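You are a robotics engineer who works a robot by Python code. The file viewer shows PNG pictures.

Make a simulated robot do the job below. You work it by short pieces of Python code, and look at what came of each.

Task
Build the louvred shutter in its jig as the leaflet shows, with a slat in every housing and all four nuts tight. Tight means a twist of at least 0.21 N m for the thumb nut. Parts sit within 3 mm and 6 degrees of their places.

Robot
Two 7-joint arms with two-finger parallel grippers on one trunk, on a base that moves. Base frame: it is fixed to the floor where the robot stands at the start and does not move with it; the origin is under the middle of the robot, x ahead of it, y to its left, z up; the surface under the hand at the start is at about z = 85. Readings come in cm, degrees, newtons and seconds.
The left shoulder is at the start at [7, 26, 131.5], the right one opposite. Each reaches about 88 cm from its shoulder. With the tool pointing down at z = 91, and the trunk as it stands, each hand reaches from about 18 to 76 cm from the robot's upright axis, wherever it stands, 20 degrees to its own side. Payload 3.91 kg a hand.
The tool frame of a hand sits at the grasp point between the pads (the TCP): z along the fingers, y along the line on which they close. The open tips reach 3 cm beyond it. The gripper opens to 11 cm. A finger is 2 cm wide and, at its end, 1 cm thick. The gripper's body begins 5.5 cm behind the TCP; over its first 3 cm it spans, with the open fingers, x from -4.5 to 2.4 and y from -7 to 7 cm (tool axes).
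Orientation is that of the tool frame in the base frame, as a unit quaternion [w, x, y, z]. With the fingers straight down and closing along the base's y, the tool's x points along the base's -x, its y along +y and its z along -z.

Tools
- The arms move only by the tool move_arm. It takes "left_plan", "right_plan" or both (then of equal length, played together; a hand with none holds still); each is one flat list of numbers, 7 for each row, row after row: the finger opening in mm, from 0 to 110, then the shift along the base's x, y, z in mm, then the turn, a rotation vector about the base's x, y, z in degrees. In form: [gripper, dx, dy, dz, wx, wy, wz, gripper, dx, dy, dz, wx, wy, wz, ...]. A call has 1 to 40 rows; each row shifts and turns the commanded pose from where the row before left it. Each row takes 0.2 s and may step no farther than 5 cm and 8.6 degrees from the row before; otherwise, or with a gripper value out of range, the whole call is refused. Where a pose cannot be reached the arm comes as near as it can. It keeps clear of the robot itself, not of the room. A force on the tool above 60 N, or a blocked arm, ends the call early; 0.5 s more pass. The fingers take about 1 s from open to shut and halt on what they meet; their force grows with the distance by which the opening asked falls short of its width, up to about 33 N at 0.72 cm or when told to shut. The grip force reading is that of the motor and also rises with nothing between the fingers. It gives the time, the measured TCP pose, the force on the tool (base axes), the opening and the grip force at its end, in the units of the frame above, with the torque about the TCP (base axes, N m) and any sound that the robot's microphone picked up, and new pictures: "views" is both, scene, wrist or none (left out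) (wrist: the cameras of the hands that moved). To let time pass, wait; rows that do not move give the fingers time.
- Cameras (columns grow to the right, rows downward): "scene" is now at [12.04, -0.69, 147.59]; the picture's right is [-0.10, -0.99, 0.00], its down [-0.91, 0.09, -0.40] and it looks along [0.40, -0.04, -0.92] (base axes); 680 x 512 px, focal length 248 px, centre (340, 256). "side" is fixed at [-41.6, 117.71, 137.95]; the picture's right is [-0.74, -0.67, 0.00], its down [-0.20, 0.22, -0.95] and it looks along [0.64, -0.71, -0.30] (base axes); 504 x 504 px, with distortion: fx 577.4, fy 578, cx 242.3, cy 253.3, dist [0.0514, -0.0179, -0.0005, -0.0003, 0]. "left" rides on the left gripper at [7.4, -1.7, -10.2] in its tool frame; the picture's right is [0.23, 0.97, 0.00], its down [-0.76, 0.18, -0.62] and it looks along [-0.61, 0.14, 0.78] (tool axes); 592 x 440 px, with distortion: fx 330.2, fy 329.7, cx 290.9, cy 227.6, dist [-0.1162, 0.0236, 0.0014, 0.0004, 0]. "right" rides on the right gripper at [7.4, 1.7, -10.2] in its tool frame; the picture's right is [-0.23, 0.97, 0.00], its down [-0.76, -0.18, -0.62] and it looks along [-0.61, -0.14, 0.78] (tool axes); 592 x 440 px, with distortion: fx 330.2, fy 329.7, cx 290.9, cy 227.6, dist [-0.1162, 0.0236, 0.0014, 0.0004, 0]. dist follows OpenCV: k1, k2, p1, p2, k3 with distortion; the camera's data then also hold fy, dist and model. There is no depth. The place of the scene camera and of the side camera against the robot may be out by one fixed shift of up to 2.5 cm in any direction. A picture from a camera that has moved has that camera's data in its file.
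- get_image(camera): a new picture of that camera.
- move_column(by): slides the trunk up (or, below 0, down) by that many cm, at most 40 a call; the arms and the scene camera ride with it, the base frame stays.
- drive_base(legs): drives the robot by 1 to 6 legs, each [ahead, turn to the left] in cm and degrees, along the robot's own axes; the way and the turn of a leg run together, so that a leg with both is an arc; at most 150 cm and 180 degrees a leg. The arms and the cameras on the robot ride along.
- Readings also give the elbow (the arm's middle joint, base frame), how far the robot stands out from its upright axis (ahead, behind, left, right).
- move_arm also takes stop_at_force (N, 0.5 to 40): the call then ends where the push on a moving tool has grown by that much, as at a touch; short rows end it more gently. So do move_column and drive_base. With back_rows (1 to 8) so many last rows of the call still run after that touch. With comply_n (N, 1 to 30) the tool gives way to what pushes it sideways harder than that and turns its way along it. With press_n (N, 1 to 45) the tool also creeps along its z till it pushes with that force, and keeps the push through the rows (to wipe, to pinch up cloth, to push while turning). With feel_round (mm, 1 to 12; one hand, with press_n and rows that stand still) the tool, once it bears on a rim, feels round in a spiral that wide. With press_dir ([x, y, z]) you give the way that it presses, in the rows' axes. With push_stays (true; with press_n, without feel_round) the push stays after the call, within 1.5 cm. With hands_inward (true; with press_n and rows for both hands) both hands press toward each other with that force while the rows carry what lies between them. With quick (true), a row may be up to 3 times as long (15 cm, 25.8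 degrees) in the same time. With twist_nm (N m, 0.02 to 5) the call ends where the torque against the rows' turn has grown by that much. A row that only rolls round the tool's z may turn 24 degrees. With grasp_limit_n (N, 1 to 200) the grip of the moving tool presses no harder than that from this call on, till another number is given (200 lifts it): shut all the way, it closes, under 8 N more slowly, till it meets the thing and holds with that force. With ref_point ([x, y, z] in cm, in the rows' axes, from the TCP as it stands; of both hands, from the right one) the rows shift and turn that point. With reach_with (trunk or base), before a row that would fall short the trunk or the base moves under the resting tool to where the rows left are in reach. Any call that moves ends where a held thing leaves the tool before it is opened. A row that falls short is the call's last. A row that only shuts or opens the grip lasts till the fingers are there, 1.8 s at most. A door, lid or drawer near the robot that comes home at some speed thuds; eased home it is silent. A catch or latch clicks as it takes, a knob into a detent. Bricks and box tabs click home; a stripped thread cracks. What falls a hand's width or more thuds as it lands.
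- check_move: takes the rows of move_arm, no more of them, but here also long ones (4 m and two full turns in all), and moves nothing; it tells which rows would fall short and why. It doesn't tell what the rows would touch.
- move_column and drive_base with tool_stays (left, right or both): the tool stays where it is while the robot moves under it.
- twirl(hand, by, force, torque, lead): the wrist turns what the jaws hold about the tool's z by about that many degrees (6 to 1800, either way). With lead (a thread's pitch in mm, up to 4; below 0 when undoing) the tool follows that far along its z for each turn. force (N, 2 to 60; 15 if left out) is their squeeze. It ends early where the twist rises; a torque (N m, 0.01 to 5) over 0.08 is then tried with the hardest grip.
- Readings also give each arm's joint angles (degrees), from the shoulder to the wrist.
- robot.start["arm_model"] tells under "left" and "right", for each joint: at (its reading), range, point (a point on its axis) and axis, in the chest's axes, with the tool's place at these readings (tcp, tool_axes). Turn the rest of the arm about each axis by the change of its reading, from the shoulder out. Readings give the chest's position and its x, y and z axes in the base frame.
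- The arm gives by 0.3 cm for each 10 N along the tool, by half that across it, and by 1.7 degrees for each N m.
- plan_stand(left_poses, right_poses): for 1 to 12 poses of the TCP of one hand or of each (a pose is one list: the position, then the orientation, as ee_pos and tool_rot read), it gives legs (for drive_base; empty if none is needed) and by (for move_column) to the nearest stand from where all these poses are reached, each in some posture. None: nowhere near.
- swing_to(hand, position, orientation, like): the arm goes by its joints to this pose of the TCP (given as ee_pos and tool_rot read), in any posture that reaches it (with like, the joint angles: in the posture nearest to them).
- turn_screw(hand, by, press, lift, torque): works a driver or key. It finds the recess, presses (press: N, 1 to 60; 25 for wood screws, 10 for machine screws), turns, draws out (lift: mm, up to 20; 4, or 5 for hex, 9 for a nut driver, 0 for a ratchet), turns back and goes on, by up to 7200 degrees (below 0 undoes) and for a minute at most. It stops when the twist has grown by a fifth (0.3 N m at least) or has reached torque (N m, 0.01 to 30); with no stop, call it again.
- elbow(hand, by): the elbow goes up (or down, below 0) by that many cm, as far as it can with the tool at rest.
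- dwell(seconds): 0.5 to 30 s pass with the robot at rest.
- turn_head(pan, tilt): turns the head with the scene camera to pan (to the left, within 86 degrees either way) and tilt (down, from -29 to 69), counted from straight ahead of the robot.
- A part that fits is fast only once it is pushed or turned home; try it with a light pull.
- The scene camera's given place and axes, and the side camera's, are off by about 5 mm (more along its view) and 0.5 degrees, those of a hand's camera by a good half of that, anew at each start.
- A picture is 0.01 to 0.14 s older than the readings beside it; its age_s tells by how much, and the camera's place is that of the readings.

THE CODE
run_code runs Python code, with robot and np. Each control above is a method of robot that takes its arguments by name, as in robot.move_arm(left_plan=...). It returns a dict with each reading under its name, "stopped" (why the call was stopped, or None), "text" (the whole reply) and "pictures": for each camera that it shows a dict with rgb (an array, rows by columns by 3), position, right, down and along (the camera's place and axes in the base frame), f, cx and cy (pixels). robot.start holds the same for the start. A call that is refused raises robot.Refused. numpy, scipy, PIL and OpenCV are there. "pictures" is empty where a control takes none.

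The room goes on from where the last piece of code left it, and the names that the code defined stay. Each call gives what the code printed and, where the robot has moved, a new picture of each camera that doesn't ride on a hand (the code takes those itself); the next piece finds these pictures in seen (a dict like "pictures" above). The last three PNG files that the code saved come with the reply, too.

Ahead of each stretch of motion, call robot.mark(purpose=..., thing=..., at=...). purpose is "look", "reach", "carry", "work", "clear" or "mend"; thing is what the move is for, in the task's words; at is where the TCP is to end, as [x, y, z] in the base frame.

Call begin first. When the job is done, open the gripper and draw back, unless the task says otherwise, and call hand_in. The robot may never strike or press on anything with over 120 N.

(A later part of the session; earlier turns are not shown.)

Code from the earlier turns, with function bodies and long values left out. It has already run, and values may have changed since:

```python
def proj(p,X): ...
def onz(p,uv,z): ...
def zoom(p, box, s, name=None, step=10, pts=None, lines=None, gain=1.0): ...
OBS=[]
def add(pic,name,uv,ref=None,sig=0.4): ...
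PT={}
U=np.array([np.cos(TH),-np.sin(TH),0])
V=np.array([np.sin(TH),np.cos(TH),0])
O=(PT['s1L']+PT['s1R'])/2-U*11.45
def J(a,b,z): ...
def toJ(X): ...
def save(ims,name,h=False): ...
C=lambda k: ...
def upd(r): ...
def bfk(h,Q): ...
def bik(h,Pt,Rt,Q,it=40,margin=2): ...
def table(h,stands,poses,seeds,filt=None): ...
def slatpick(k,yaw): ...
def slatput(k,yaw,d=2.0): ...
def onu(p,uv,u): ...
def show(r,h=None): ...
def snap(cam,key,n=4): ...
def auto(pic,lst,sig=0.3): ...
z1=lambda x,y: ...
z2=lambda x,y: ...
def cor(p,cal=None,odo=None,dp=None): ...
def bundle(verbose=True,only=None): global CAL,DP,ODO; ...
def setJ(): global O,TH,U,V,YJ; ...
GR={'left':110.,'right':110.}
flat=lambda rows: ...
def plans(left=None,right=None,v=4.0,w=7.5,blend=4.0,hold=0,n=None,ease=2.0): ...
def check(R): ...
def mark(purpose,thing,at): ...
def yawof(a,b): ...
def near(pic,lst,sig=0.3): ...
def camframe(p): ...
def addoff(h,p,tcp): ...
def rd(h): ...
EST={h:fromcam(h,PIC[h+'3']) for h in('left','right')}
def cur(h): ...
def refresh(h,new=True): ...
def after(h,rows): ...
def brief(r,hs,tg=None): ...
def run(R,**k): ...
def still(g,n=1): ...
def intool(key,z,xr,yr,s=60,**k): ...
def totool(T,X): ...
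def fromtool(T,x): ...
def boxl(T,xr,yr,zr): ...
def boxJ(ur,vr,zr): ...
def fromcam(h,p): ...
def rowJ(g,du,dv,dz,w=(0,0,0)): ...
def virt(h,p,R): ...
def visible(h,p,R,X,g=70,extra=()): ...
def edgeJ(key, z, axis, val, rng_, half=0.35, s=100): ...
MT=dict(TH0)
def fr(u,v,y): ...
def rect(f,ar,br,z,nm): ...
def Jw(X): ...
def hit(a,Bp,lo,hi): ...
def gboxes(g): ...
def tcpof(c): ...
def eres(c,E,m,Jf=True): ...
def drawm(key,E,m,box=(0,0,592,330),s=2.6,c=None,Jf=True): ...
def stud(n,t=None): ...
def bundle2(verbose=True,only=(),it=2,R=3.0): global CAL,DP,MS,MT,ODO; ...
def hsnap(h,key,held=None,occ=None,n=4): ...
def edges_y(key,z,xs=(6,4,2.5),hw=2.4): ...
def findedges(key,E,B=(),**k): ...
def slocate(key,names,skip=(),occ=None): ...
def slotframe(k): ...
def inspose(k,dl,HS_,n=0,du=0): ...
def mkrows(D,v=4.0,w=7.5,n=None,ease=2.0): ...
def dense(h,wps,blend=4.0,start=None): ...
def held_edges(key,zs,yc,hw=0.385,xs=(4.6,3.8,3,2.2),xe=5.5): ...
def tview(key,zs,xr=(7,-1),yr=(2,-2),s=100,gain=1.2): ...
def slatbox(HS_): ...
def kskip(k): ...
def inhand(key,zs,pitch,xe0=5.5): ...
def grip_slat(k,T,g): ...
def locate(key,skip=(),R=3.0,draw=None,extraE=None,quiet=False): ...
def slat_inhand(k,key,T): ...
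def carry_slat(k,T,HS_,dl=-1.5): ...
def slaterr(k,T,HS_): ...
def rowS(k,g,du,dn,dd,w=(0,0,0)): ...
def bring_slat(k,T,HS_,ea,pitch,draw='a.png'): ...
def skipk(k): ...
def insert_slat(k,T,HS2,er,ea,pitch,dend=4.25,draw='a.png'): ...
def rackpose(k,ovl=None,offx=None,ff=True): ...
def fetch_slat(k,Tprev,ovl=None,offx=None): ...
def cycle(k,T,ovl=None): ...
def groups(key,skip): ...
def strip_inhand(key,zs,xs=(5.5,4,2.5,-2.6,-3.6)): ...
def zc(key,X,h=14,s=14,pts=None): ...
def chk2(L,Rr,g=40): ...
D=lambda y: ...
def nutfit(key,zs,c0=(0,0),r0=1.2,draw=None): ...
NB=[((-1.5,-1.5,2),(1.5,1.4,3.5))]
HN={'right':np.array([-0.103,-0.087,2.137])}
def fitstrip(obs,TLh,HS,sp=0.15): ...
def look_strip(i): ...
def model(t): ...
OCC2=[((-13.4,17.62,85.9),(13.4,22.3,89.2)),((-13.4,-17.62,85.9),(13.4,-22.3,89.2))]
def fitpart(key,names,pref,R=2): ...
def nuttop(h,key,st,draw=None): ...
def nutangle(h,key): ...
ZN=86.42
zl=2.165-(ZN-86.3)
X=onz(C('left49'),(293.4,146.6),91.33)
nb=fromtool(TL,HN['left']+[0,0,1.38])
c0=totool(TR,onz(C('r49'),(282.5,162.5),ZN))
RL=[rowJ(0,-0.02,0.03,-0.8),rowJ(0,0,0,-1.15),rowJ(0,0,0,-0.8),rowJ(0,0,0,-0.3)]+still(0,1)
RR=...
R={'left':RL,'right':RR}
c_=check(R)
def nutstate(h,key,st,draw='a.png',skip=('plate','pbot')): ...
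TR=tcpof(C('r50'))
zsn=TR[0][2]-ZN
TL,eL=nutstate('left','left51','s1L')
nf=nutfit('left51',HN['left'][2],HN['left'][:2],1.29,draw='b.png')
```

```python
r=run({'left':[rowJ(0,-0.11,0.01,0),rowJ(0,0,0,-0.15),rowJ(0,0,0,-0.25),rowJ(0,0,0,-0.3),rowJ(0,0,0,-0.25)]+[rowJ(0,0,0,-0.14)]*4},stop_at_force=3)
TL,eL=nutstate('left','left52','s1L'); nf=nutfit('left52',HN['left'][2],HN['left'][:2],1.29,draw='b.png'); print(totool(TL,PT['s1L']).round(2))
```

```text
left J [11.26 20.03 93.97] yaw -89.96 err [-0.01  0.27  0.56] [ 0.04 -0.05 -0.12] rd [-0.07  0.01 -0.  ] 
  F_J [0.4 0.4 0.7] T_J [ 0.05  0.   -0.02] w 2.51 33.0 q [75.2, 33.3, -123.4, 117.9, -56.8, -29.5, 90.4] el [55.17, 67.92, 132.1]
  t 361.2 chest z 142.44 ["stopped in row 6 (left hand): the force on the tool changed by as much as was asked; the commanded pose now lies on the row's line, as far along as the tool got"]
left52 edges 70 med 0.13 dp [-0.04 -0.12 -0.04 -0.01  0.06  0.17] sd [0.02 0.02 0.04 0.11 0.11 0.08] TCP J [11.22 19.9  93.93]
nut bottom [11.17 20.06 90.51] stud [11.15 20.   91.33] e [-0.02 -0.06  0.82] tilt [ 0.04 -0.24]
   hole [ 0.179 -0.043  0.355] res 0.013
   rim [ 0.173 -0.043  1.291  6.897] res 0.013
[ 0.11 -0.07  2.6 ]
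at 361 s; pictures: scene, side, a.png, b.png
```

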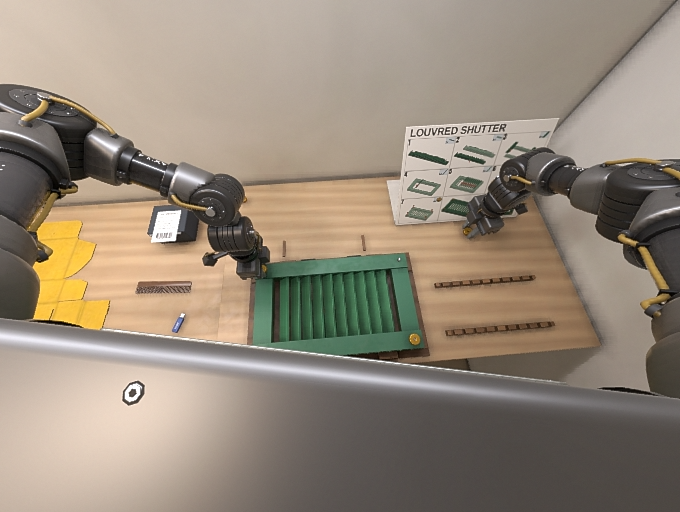

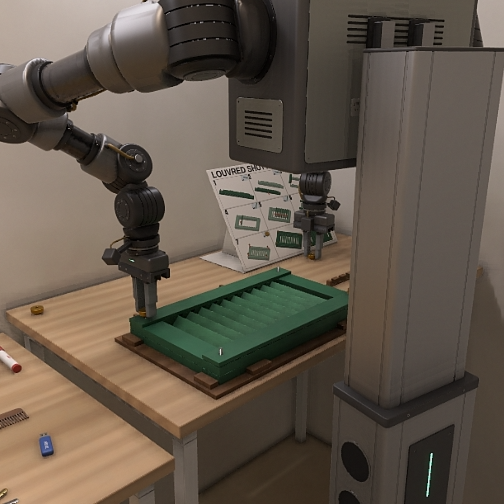

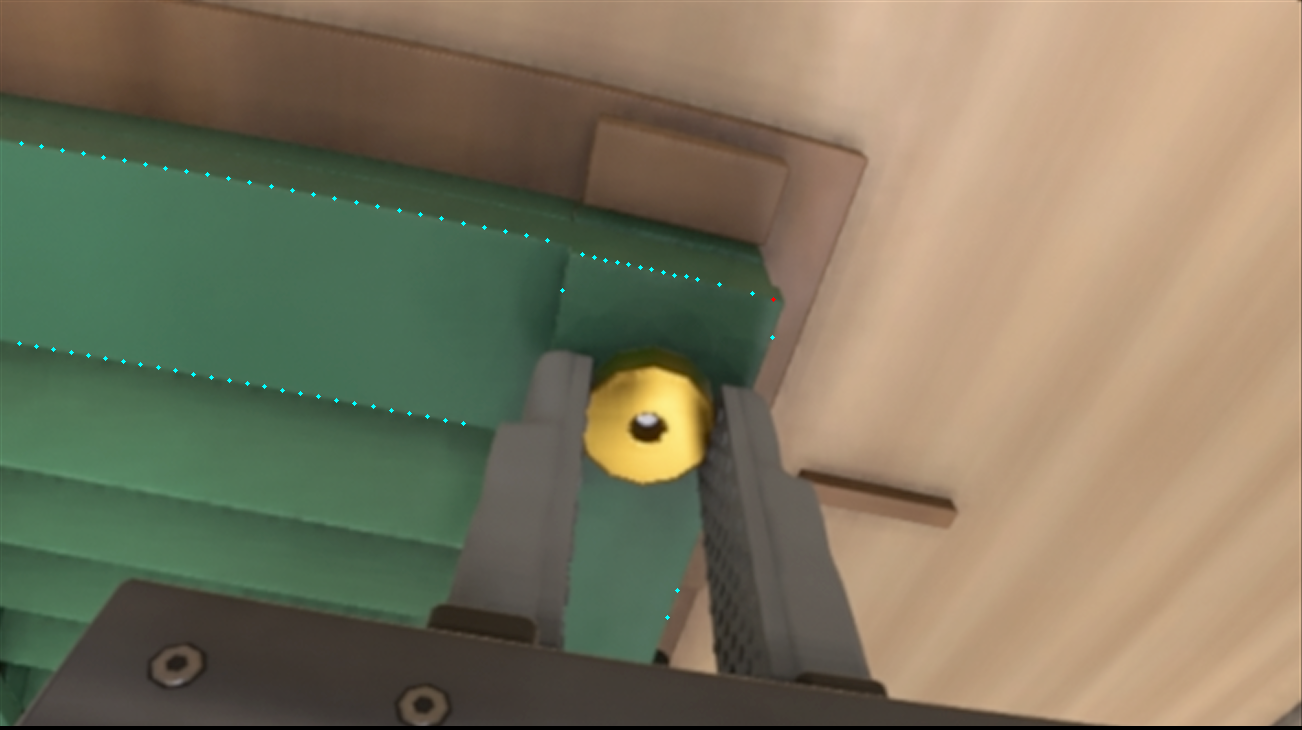

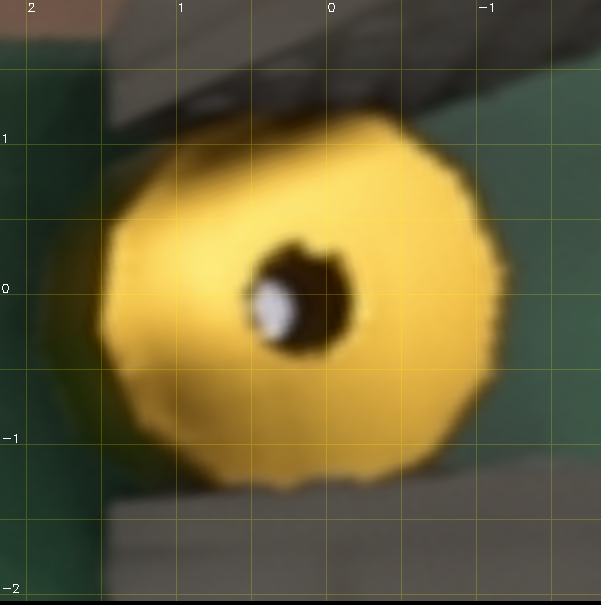

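```python
mark('work','screw thumb nut 2 down on the far-left stud',J(11.2,20.02,93.4))
r=run({'left':still(35,1)+[rowJ(35,-0.01,0.12,-0.06)]})
r=upd(robot.twirl(hand='left',by=1800,force=15,torque=0.33,lead=1.0)); refresh('left'); brief(r,['left']); GR['left']=r['left_gripper_width']*10
hsnap('left','left53',NB,OCC2); TL=locate('left53',skip=('plate','pbot'),R=4,draw='a.png'); nutangle('left','left53'); print(totool(TL,PT['s1L']).round(2))
save([tview('left53',TL[0][2]-91.32,(2,-2),(2,-2),150,1.0)],'b.png')
```

```text
left J [11.32 20.02 93.95] yaw -89.9 err [ 0.07 -0.13  0.03] [0.04 0.14 0.06] rd [-0.16  0.05  0.04] 
  F_J [-0.2 -1.3 -0.5] T_J [-0.02 -0.01  0.02] w 3.53 0.0 q [75.1, 33.4, -123.4, 117.8, -56.7, -29.5, 90.1] el [55.17, 67.92, 132.1]
  t 362.1 chest z 142.44 []
left J [11.07 19.93 93.59] yaw 29.47  
  F_J [-0.9  0.3  0.1] T_J [0.01 0.01 0.01] w 4.05 0.0 q [56.4, 38.3, -93.6, 115.7, -78.5, -34.0, -154.9] el [50.58, 71.53, 124.76]
  t 423.2 chest z 142.39 ['left_mean force: [0.35, 0.14, -0.36]', 'right_mean force: [0.03, -0.19, 0.09]', 'fingers rolled: 1140.0', 'strokes: 7']
left53 edges 58 med 0.24 dp [ 0.06  0.08 -0.03  0.03 -0.02 -0.19] sd [0.02 0.02 0.03 0.1  0.1  0.1 ] TCP J [11.13 20.01 93.56]
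   hole [-0.043 -0.067  0.197] res 0.006
   rim [-0.121 -0.055  1.367  7.598] res 0.008
  nut angle 21.7 hand yaw 29.3
[-0.03 -0.03  2.23]
at 423 s; pictures: scene, side, a.png, b.png
```

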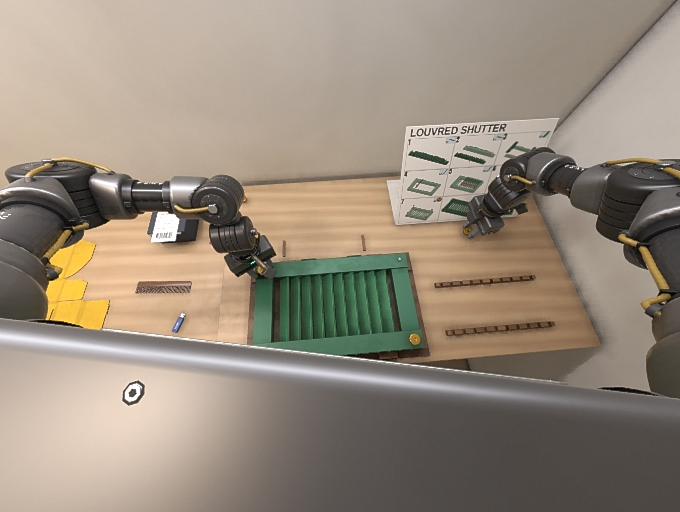

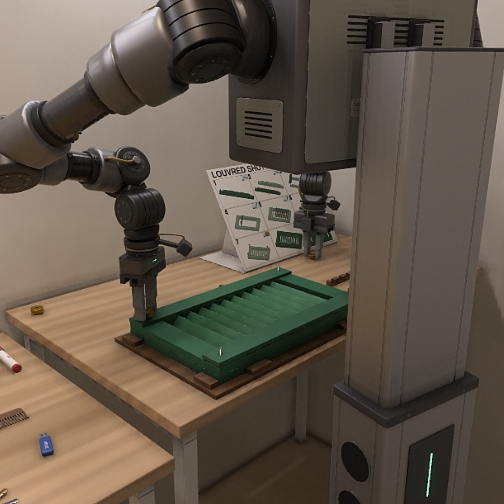

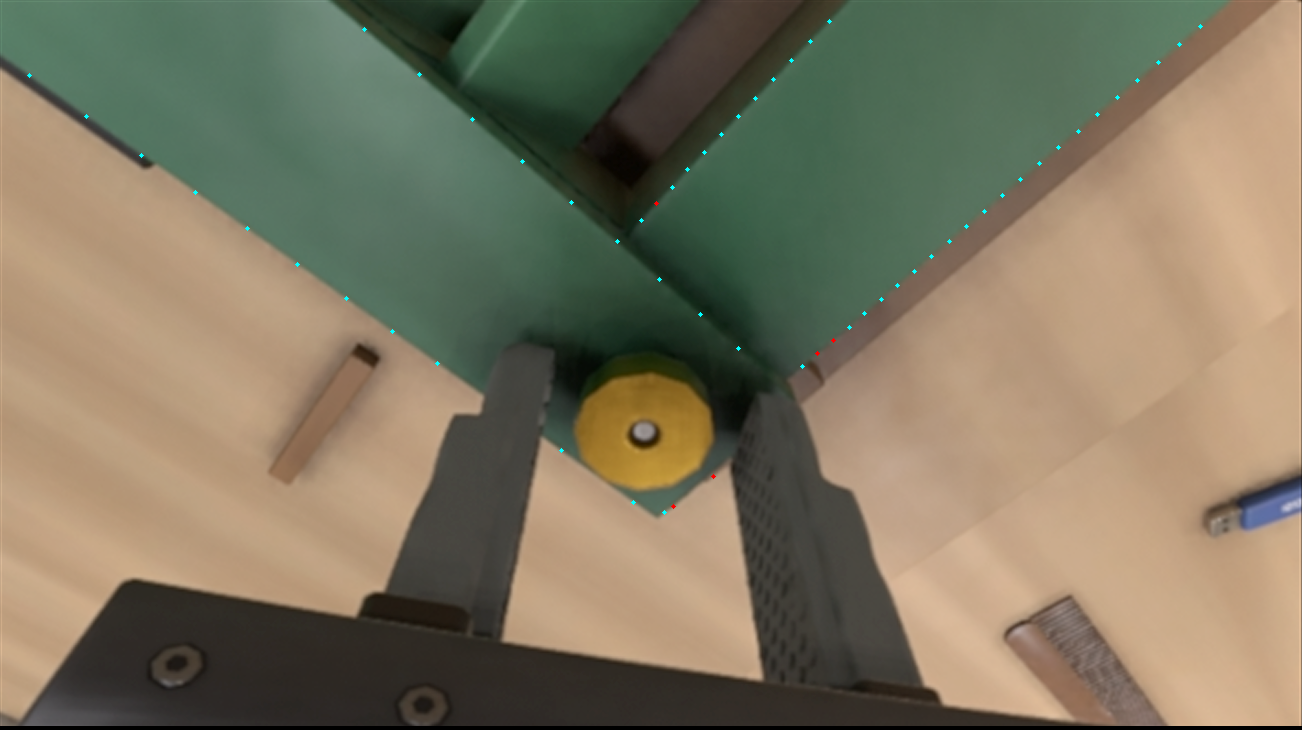

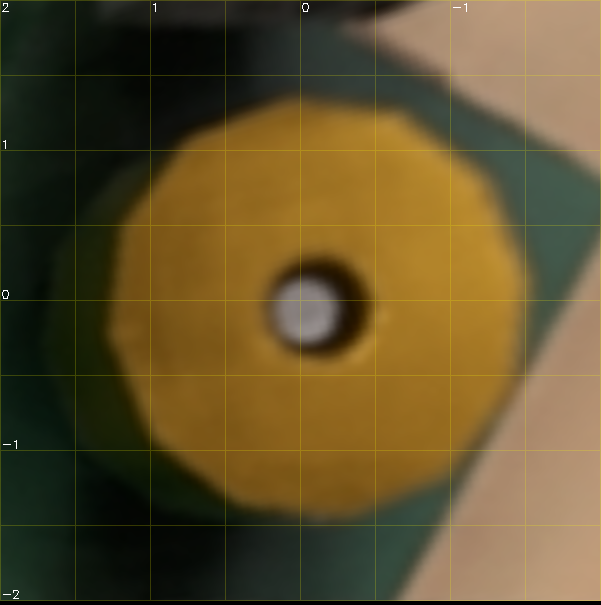

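```python
r=upd(robot.twirl(hand='left',by=1080,force=15,torque=0.33,lead=1.0)); refresh('left'); brief(r,['left']); GR['left']=r['left_gripper_width']*10
hsnap('left','left54',NB,OCC2); TL=locate('left54',skip=('plate','pbot'),R=4,draw='a.png'); nutangle('left','left54'); print(totool(TL,PT['s1L']).round(2))
save([tview('left54',TL[0][2]-91.32,(2,-2),(2,-2),150,1.0)],'b.png')
```

```text
left J [11.4  19.95 93.47] yaw -157.37  
  F_J [1.  0.1 0.4] T_J [-0.01 -0.01  0.05] w 4.05 0.1 q [50.4, 38.4, -84.4, 114.6, -84.4, -35.5, 16.3] el [49.05, 72.05, 122.37]
  t 474.6 chest z 142.39 ['left_mean force: [0.25, 0.21, 0.06]', 'right_mean force: [-0.11, 0.14, 0.15]', 'fingers rolled: 363.0', 'strokes: 6', 'stopped: the twist at the wrist rose to the torque asked for']
left54 edges 48 med 0.14 dp [-0.15 -0.02 -0.11  0.06 -0.02  0.14] sd [0.03 0.01 0.05 0.12 0.11 0.08] TCP J [11.25 19.92 93.36]
   hole [ 0.039 -0.043  0.2  ] res 0.009
   rim [ 0.015 -0.038  1.359 -1.481] res 0.008
  nut angle 24.2 hand yaw -157.2
[-0.04 -0.11  2.03]
at 475 s; pictures: scene, side, a.png, b.png
```

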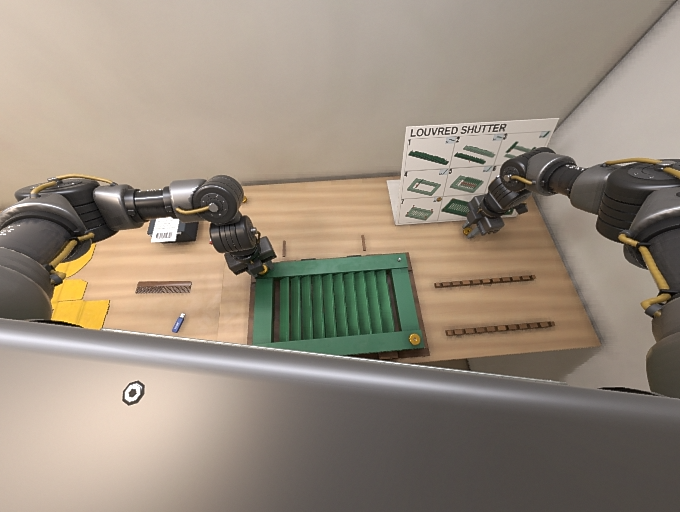

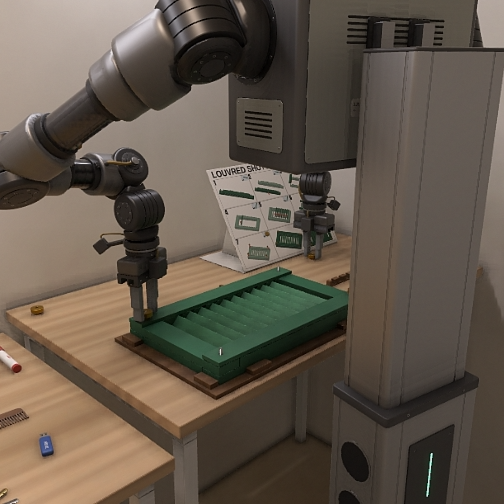

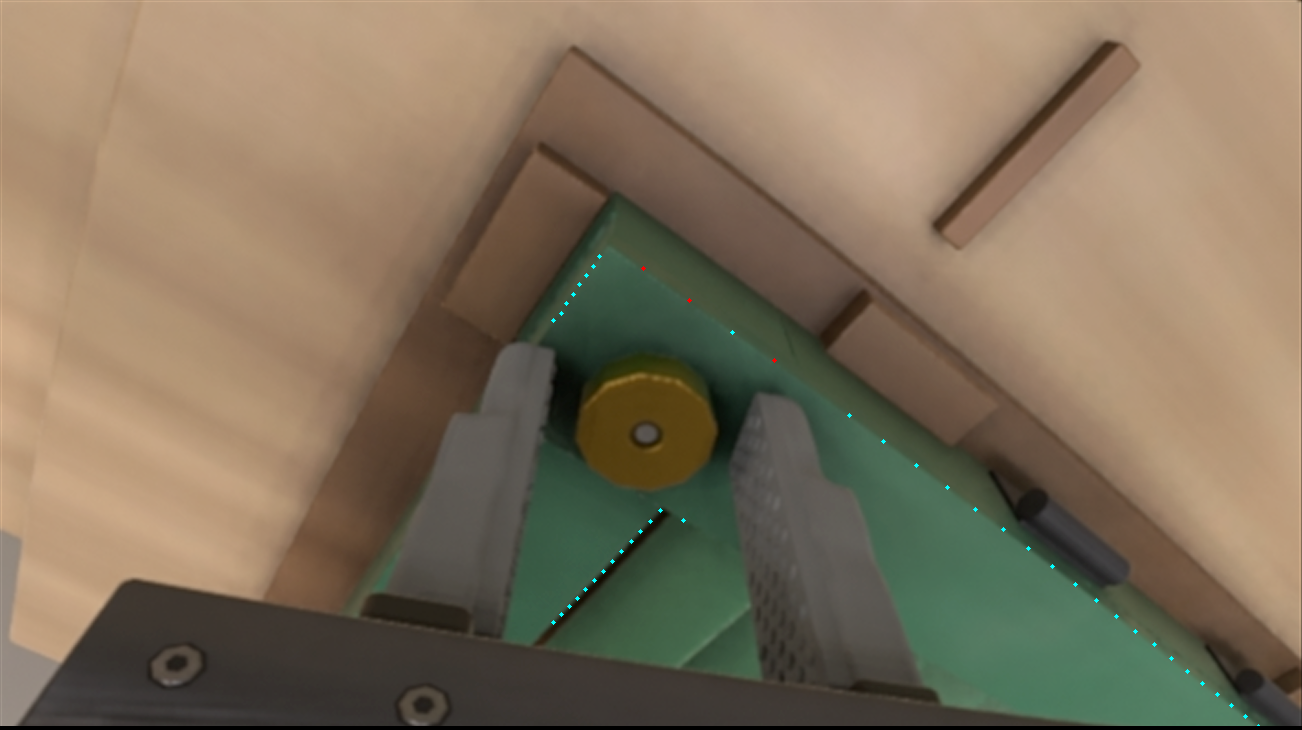

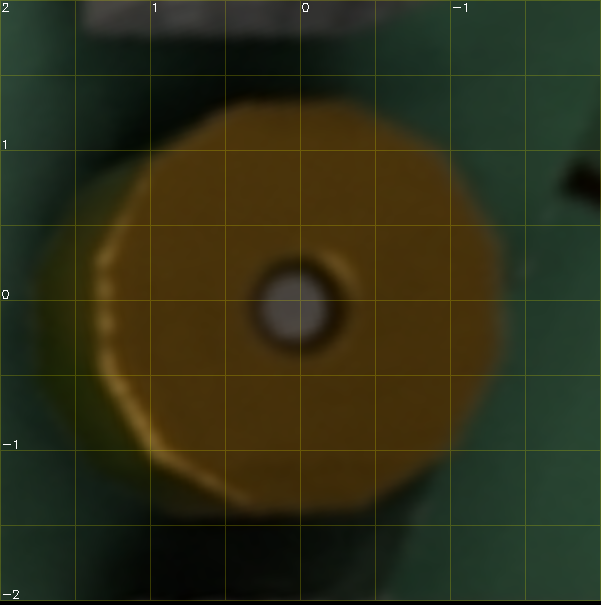

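```python
refresh('right',False); pR,R0=cur('right'); pL,RL0=TL; EST['left']=TL; GR['left']=40; GR['right']=0
n1=toJ(PT['N1']); hovL=J(n1[0]-0.05,n1[1]-0.05,90.7)
WL=[(pL+[0,0,1.2],RL0,40,1.2),(pL+[0,0,4.2],RL0,40),(hovL+[0,0,6.5]-3*U,D(-94),38),(hovL+[0,0,2.5],D(-90),36,2.2),(hovL,D(-90),36,1.6)]
RL=plans(left=WL,v=3.8,blend=[.3,2.5,3,1])['left']
PT['s1R']=J(11.22,-19.96,91.33); Rn=D(120); hovR=PT['s1R']-Rn.apply([HN['right'][0],HN['right'][1],0])+0.08*U+0.1*V; hovR[2]=98.3
WR=[(pR+[0,0,1.5],R0,0,1.2),(pR+[0,0,9.5]-1*U,R0,0),(hovR,Rn,0)]
RR=plans(right=WR,v=3.6,blend=[.3,6],n=len(RL))['right']; RL+=still(36,len(RR)-len(RL))
R={'left':RL,'right':RR}; c_=check(R); assert 'every row' in c_['text']
mark('carry','thumb nut 3 to the far-right stud (right hand); left hand reaches for thumb nut 4',hovR-[0,0,4.4])
r=run(R); assert r['stopped'] is None
hsnap('right','r55',NB,OCC2); hsnap('left','left55',None,OCC2)
save([zoom(C('r55'),(0,0,592,330),2,None,20,pts=[PT['s1R']]),zoom(C('left55'),(0,0,592,330),2,None,20,pts=[PT['N1']])],'a.png')
uv=proj(C('r55'),PT['s1R']); print(uv); u_,v_=uv.round().astype(int)
save([zoom(C('r55'),(u_-20,v_-25,u_+20,v_+15),20,None,5,pts=[PT['s1R']],gain=1.3)],'b.png')
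```

```text
17 rows: every row is in reach
left J [40.25 29.04 90.67] yaw -90.33 err [ 0.08 -0.33 -0.03] [ 0.01  0.08 -0.33] rd [0.08 0.07 0.19] 
  F_J [ 0.1  0.7 -0.1] T_J [-0.    0.01  0.01] w 3.62 0.0 q [67.8, 20.4, -104.1, 26.3, -61.4, 9.3, 21.2] el [54.5, 59.34, 127.97]
right J [ 11.1  -19.9   98.42] yaw 119.9 err [-0.2   0.05  0.12] [ 0.04 -0.09 -0.1 ] rd [ 0.17  0.07 -0.1 ] 
  F_J [ 0.7  0.2 -0.8] T_J [0.02 0.   0.03] w 2.72 33.4 q [77.5, 21.2, -110.3, 106.6, -69.1, -18.2, 43.4] el [38.32, -11.86, 133.41]
  t 478.5 chest z 142.46 []
[283.69860535 139.2425485 ]
at 479 s; pictures: scene, side, a.png, b.png
```

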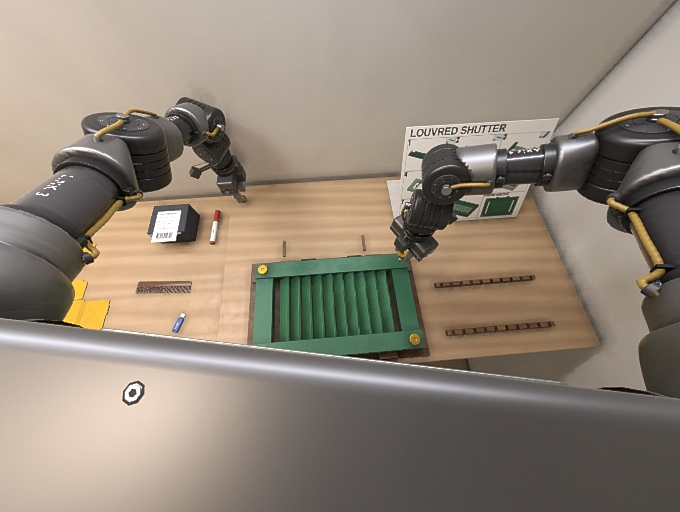

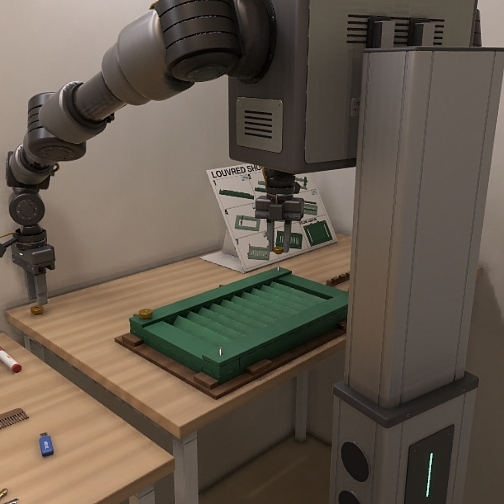

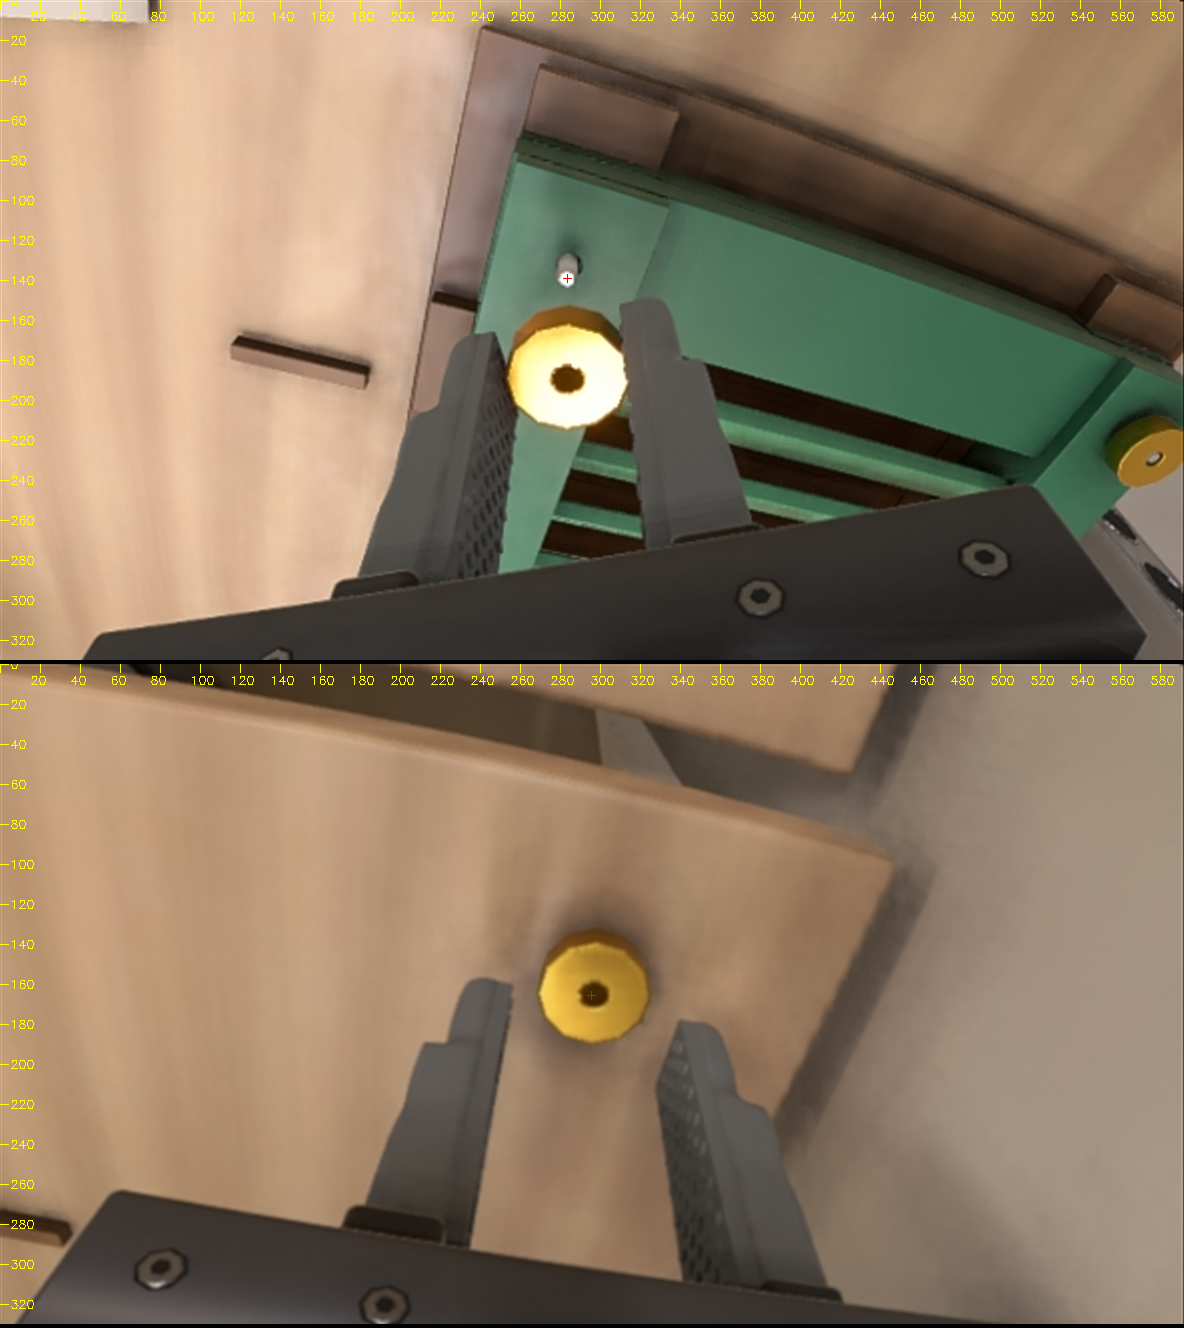

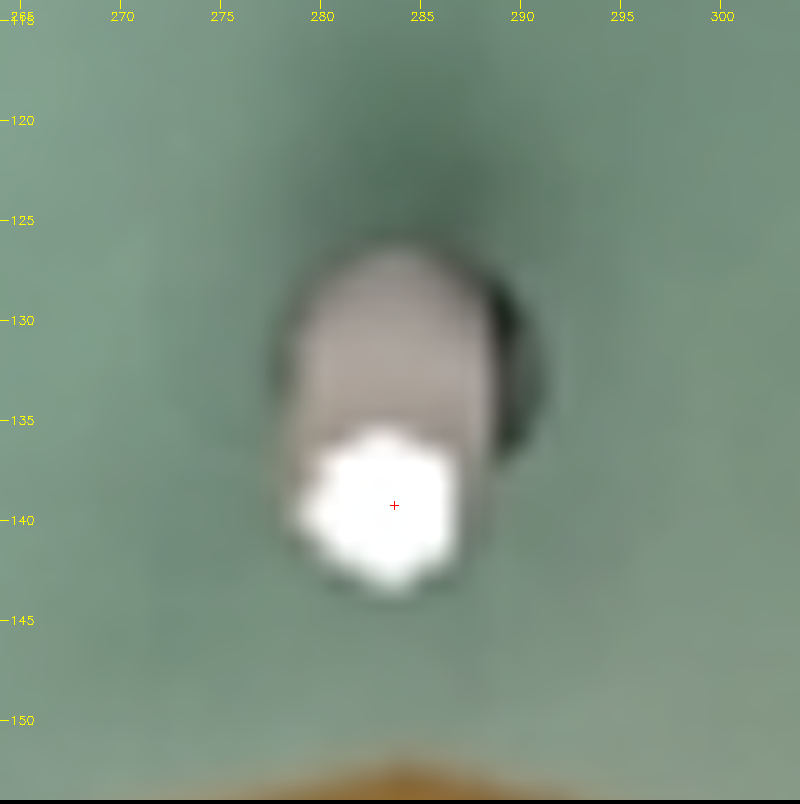

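```python
add('r55','s1R',(283.1,139.4),None,0.25)
TR=locate('r55',skip=(),R=2.5,draw='a.png'); print(proj(C('r55'),PT['s1R']))
fitpart('r55',['Su','Sv','Sy'],'S'); fitpart('r55',['Rv','Ry'],'R')
nf=nutfit('r55',2.07,(-0.08,-0.05),1.29); HN['right']=np.array([*(nf['hole'][:2]+nf['rim'][:2])/2,2.07])
X=onz(C('r55'),(283.1,139.4),91.33); nb=fromtool(TR,HN['right']+[0,0,1.38]); eR=toJ(X)-toJ(nb); print('nut bottom',toJ(nb).round(2),'stud',toJ(X).round(2),eR.round(2),'tilt',np.degrees(toJ(TR[1].apply([0,0,1])+O)[:2]).round(2))
TL=tcpof(C('left55')); zsn=TL[0][2]-ZN; c0=totool(TL,onz(C('left55'),(297,165),ZN)); print(c0); nfL=nutfit('left55',zsn,c0[:2],1.33,draw='b.png')
```

```text
r55 edges 137 med 0.21 dp [ 0.05  0.03 -0.08  0.02  0.06  0.04] sd [0.02 0.02 0.03 0.1  0.08 0.05] TCP J [ 11.15 -19.86  98.34]
[284.63162519 139.39887937]
{'Su': np.float64(11.233), 'Sv': np.float64(0.012), 'Sy': np.float64(-0.119)} 0.19
{'Rv': np.float64(-19.922), 'Ry': np.float64(-0.051)} 0.24
   hole [-0.081 -0.069  0.362] res 0.011
   rim [-0.076 -0.064  1.281  0.432] res 0.007
nut bottom [ 11.17 -19.76  94.89] stud [ 11.3  -19.94  91.33] [ 0.13 -0.18 -3.56] tilt [0.03 0.06]
[0.47444841 0.0318052  4.24980424]
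   hole [0.462 0.019 0.349] res 0.008
   rim [0.462 0.02  1.278 4.739] res 0.011
at 479 s; pictures: a.png, b.png
```

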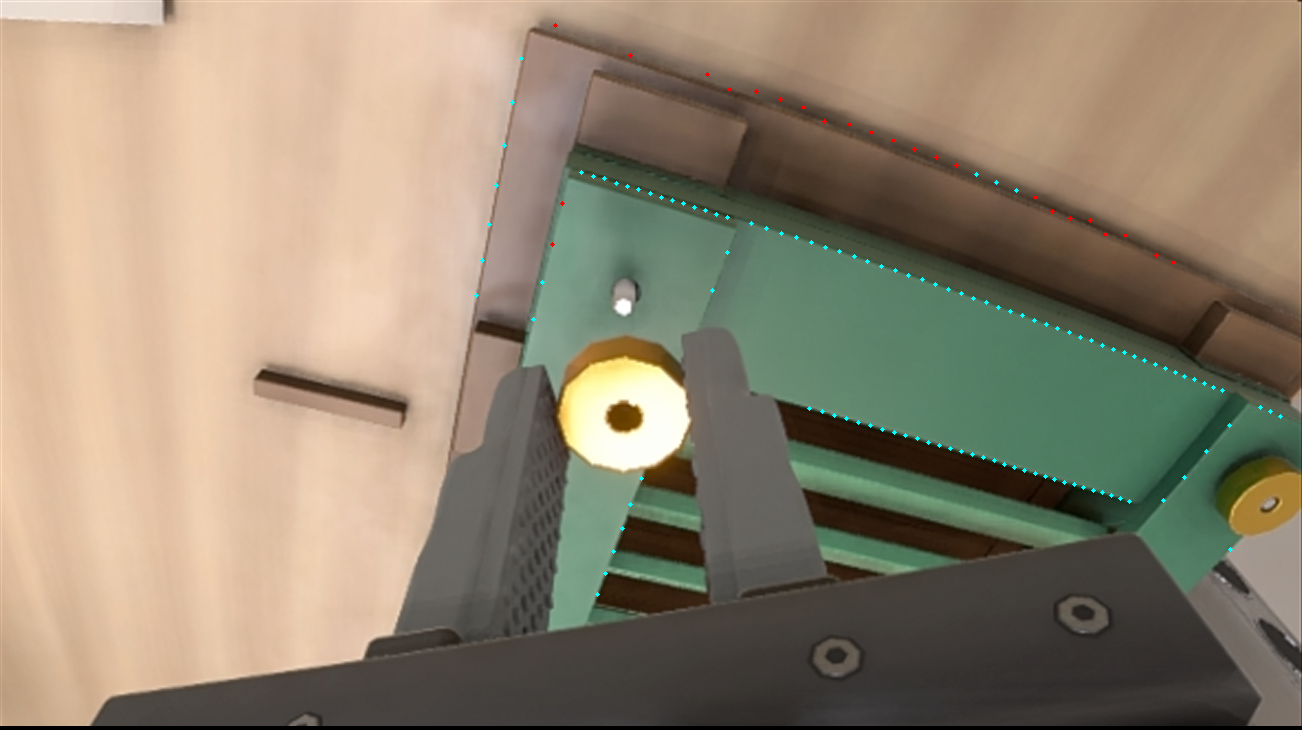

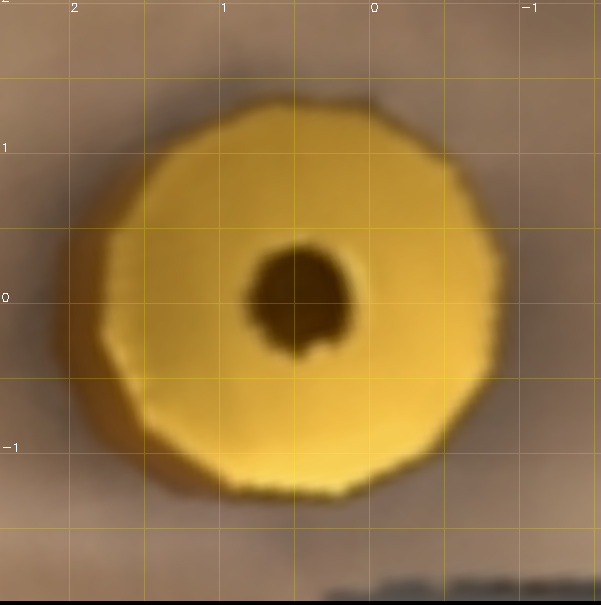

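```python
PT['s1R']=X
RR=[rowJ(0,0.06,-0.09,-0.85),rowJ(0,0.06,-0.08,-1.2),rowJ(0,0,0,-0.85),rowJ(0,0,0,-0.3)]+still(0,1)
RL=[rowJ(36,0.04,0.22,-0.6,(0,0,-2.4)),rowJ(36,0,0.2,-0.75,(0,0,-2.3)),rowJ(35,0,0,-0.6),rowJ(34,0,0,-0.25)]+still(0,1)
R={'left':RL,'right':RR}; c_=check(R); assert 'every row' in c_['text']
mark('carry','thumb nut 3 onto the far-right stud (right hand); left hand grips thumb nut 4',J(11.25,-20.03,93.8))
r=run(R)
TR,eR=nutstate('right','r56','s1R')
hsnap('left','left56',NB,OCC2); TL=tcpof(C('left56')); zsn=TL[0][2]-ZN; print(zsn); nfL=nutfit('left56',zsn,(0.02,-0.03),1.29,draw='b.png')
```

```text
5 rows: every row is in reach
left J [40.32 29.77 88.51] yaw -94.89 err [0.02 0.32 0.04] [-0.05 -0.32  0.13] rd [-0.09  0.    0.03] 
  F_J [-0.9 -1.1  0. ] T_J [-0.03 -0.   -0.01] w 2.59 33.3 q [65.5, 15.5, -116.0, 16.5, -55.4, 21.5, 19.4] el [54.11, 56.72, 125.93]
right J [ 11.13 -20.1   95.15] yaw 119.86 err [-0.09 -0.03 -0.07] [-0.01  0.02 -0.04] rd [ 0.38  0.01 -0.12] 
  F_J [ 0.  -0.2 -0.4] T_J [ 0.   -0.04 -0.03] w 2.72 32.9 q [74.1, 20.9, -111.5, 101.7, -65.9, -20.0, 38.6] el [37.72, -11.55, 131.43]
  t 480.2 chest z 142.49 []
r56 edges 78 med 0.12 dp [-0.03  0.   -0.07 -0.02 -0.11  0.17] sd [0.02 0.02 0.05 0.11 0.12 0.07] TCP J [ 11.11 -20.1   95.08]
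nut bottom [ 11.13 -20.    91.63] stud [ 11.3  -19.94  91.33] e [ 0.17  0.06 -0.3 ] tilt [0.18 0.03]
2.0908933098548346
   hole [-0.28  -0.052  0.35 ] res 0.01
   rim [-0.286 -0.041  1.283 -0.259] res 0.012
at 480 s; pictures: scene, side, a.png, b.png
```

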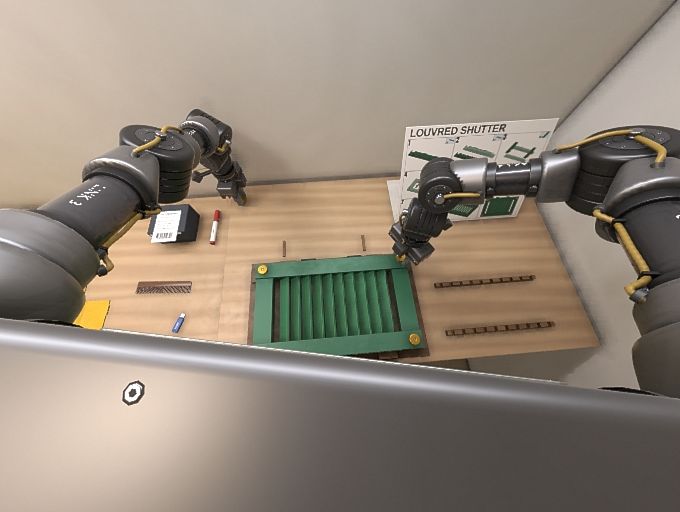

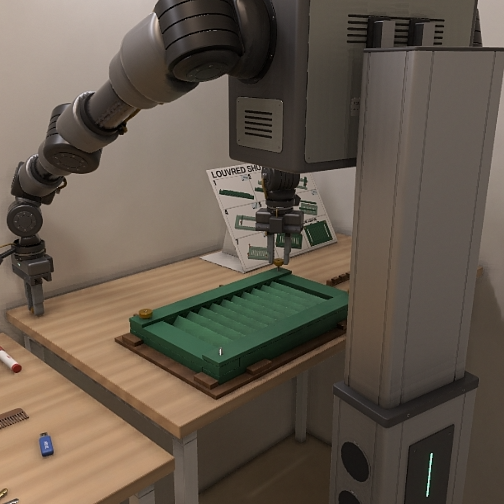

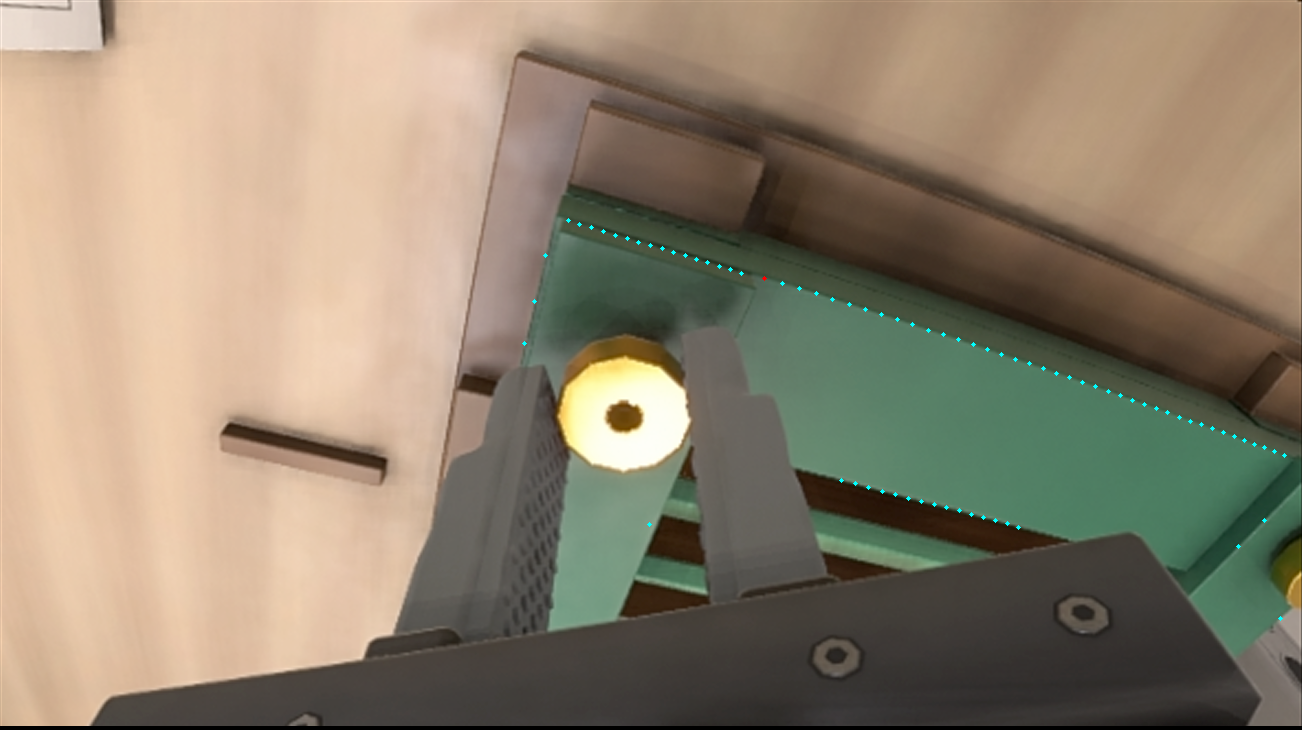

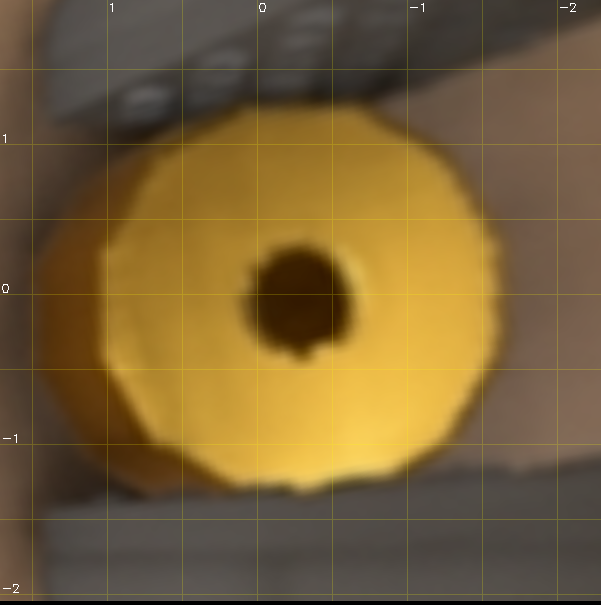

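```python
HN['left']=np.array([-0.283,-0.045,2.09])
for sk in(('pbot',),('pbot','Ttop'),('plate','pbot')):
    OBS[:]=[o for o in OBS if o[0]!='r55']
    T5=locate('r55',skip=sk,R=2.5,quiet=True); Xs=onz(C('r55'),(283.1,139.4),91.33)
    T6=locate('r56',skip=sk,R=2.5,quiet=True); nb=fromtool(T6,HN['right']+[0,0,1.38]); print(sk,toJ(Xs).round(2),toJ(nb).round(2),(toJ(Xs)-toJ(nb)).round(2))
```

```text
('pbot',) [ 11.29 -19.94  91.33] [ 11.31 -20.01  91.67] [-0.02  0.08 -0.34]
('pbot', 'Ttop') [ 11.29 -19.94  91.33] [ 11.31 -19.99  91.59] [-0.02  0.05 -0.26]
('plate', 'pbot') [ 11.3  -19.93  91.33] [ 11.13 -20.    91.63] [ 0.16  0.07 -0.3 ]
at 480 s; pictures: none, as the robot has not moved
```

```python
E,B=model(MT); L_=[(Jw(a),Jw(b)) for n,a,b in E if n in('Stop','plate')]
L_=[(a+(b-a)*t0,a+(b-a)*t1) for a,b in L_ for t0,t1 in((0,.15),(.15,.3),(.7,.85),(.85,1))]
ims=[]
for sk in(('pbot',),('plate','pbot')):
    T6=locate('r56',skip=sk,R=2.5); ims.append(zoom(C('r56'),(200,70,370,290),4,None,0,lines=L_))
save(ims,'a.png',True)
```

```text
r56 edges 89 med 0.2 dp [ 0.15 -0.02 -0.03 -0.08  0.04  0.18] sd [0.02 0.02 0.03 0.13 0.08 0.07] TCP J [ 11.29 -20.11  95.12]
r56 edges 78 med 0.12 dp [-0.03  0.   -0.07 -0.02 -0.11  0.17] sd [0.02 0.02 0.05 0.11 0.12 0.07] TCP J [ 11.11 -20.1   95.08]
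at 480 s; pictures: a.png
```

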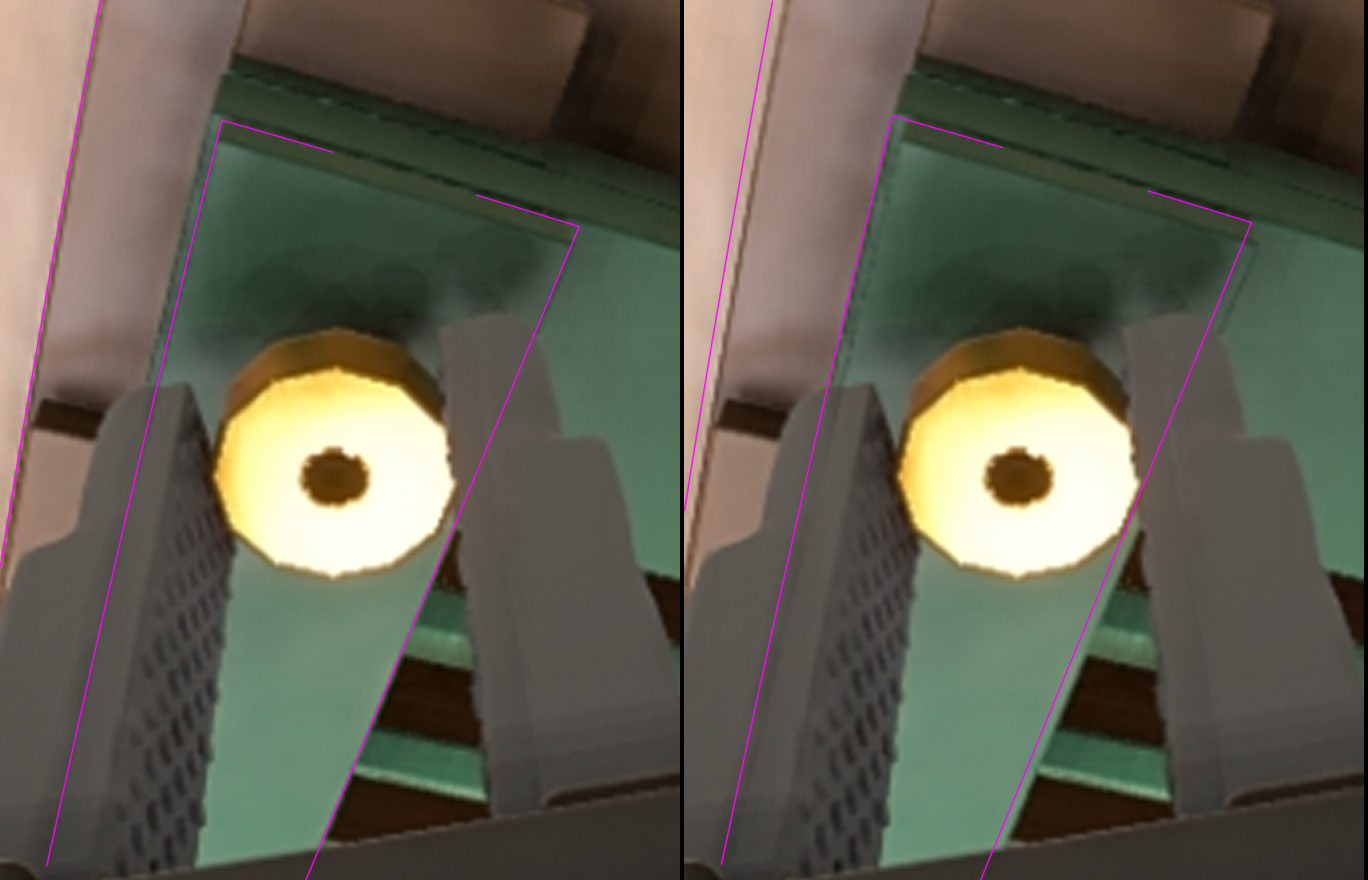

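```python
mark('carry','thumb nut 3 onto the far-right stud',J(11.28,-20.05,93.8))
r=run({'right':[rowJ(0,-0.02,0.05,-0.15),rowJ(0,0,0,-0.2),rowJ(0,0,0,-0.3),rowJ(0,0,0,-0.3),rowJ(0,0,0,-0.2)]+[rowJ(0,0,0,-0.13)]*4},stop_at_force=3)
TR,eR=nutstate('right','r57','s1R',skip=('pbot',)); nf=nutfit('r57',HN['right'][2],HN['right'][:2],1.29,draw='b.png'); print(totool(TR,PT['s1R']).round(2))
```

```text
right J [ 11.17 -20.03  94.01] yaw 119.99 err [0.06 0.02 0.54] [-0.06  0.08  0.13] rd [ 0.4  -0.02 -0.05] 
  F_J [ 0.3 -0.3 -2.4] T_J [-0.04 -0.02  0.05] w 2.72 32.7 q [72.8, 20.6, -111.8, 100.1, -64.9, -20.6, 37.2] el [37.66, -11.17, 130.79]
  t 482.0 chest z 142.48 ["stopped in row 6 (right hand): the force on the tool changed by as much as was asked; the commanded pose now lies on the row's line, as far along as the tool got"]
r57 edges 79 med 0.18 dp [ 0.13 -0.01 -0.06 -0.03  0.1   0.15] sd [0.02 0.02 0.04 0.11 0.1  0.07] TCP J [ 11.3  -20.03  93.95]
nut bottom [ 11.31 -19.93  90.5 ] stud [ 11.3  -19.94  91.33] e [-0.01 -0.    0.83] tilt [-0.1  -0.06]
   hole [-0.066 -0.065  0.372] res 0.013
   rim [-0.069 -0.066  1.283  0.679] res 0.008
[-0.08 -0.06  2.62]
at 482 s; pictures: scene, side, a.png, b.png
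```

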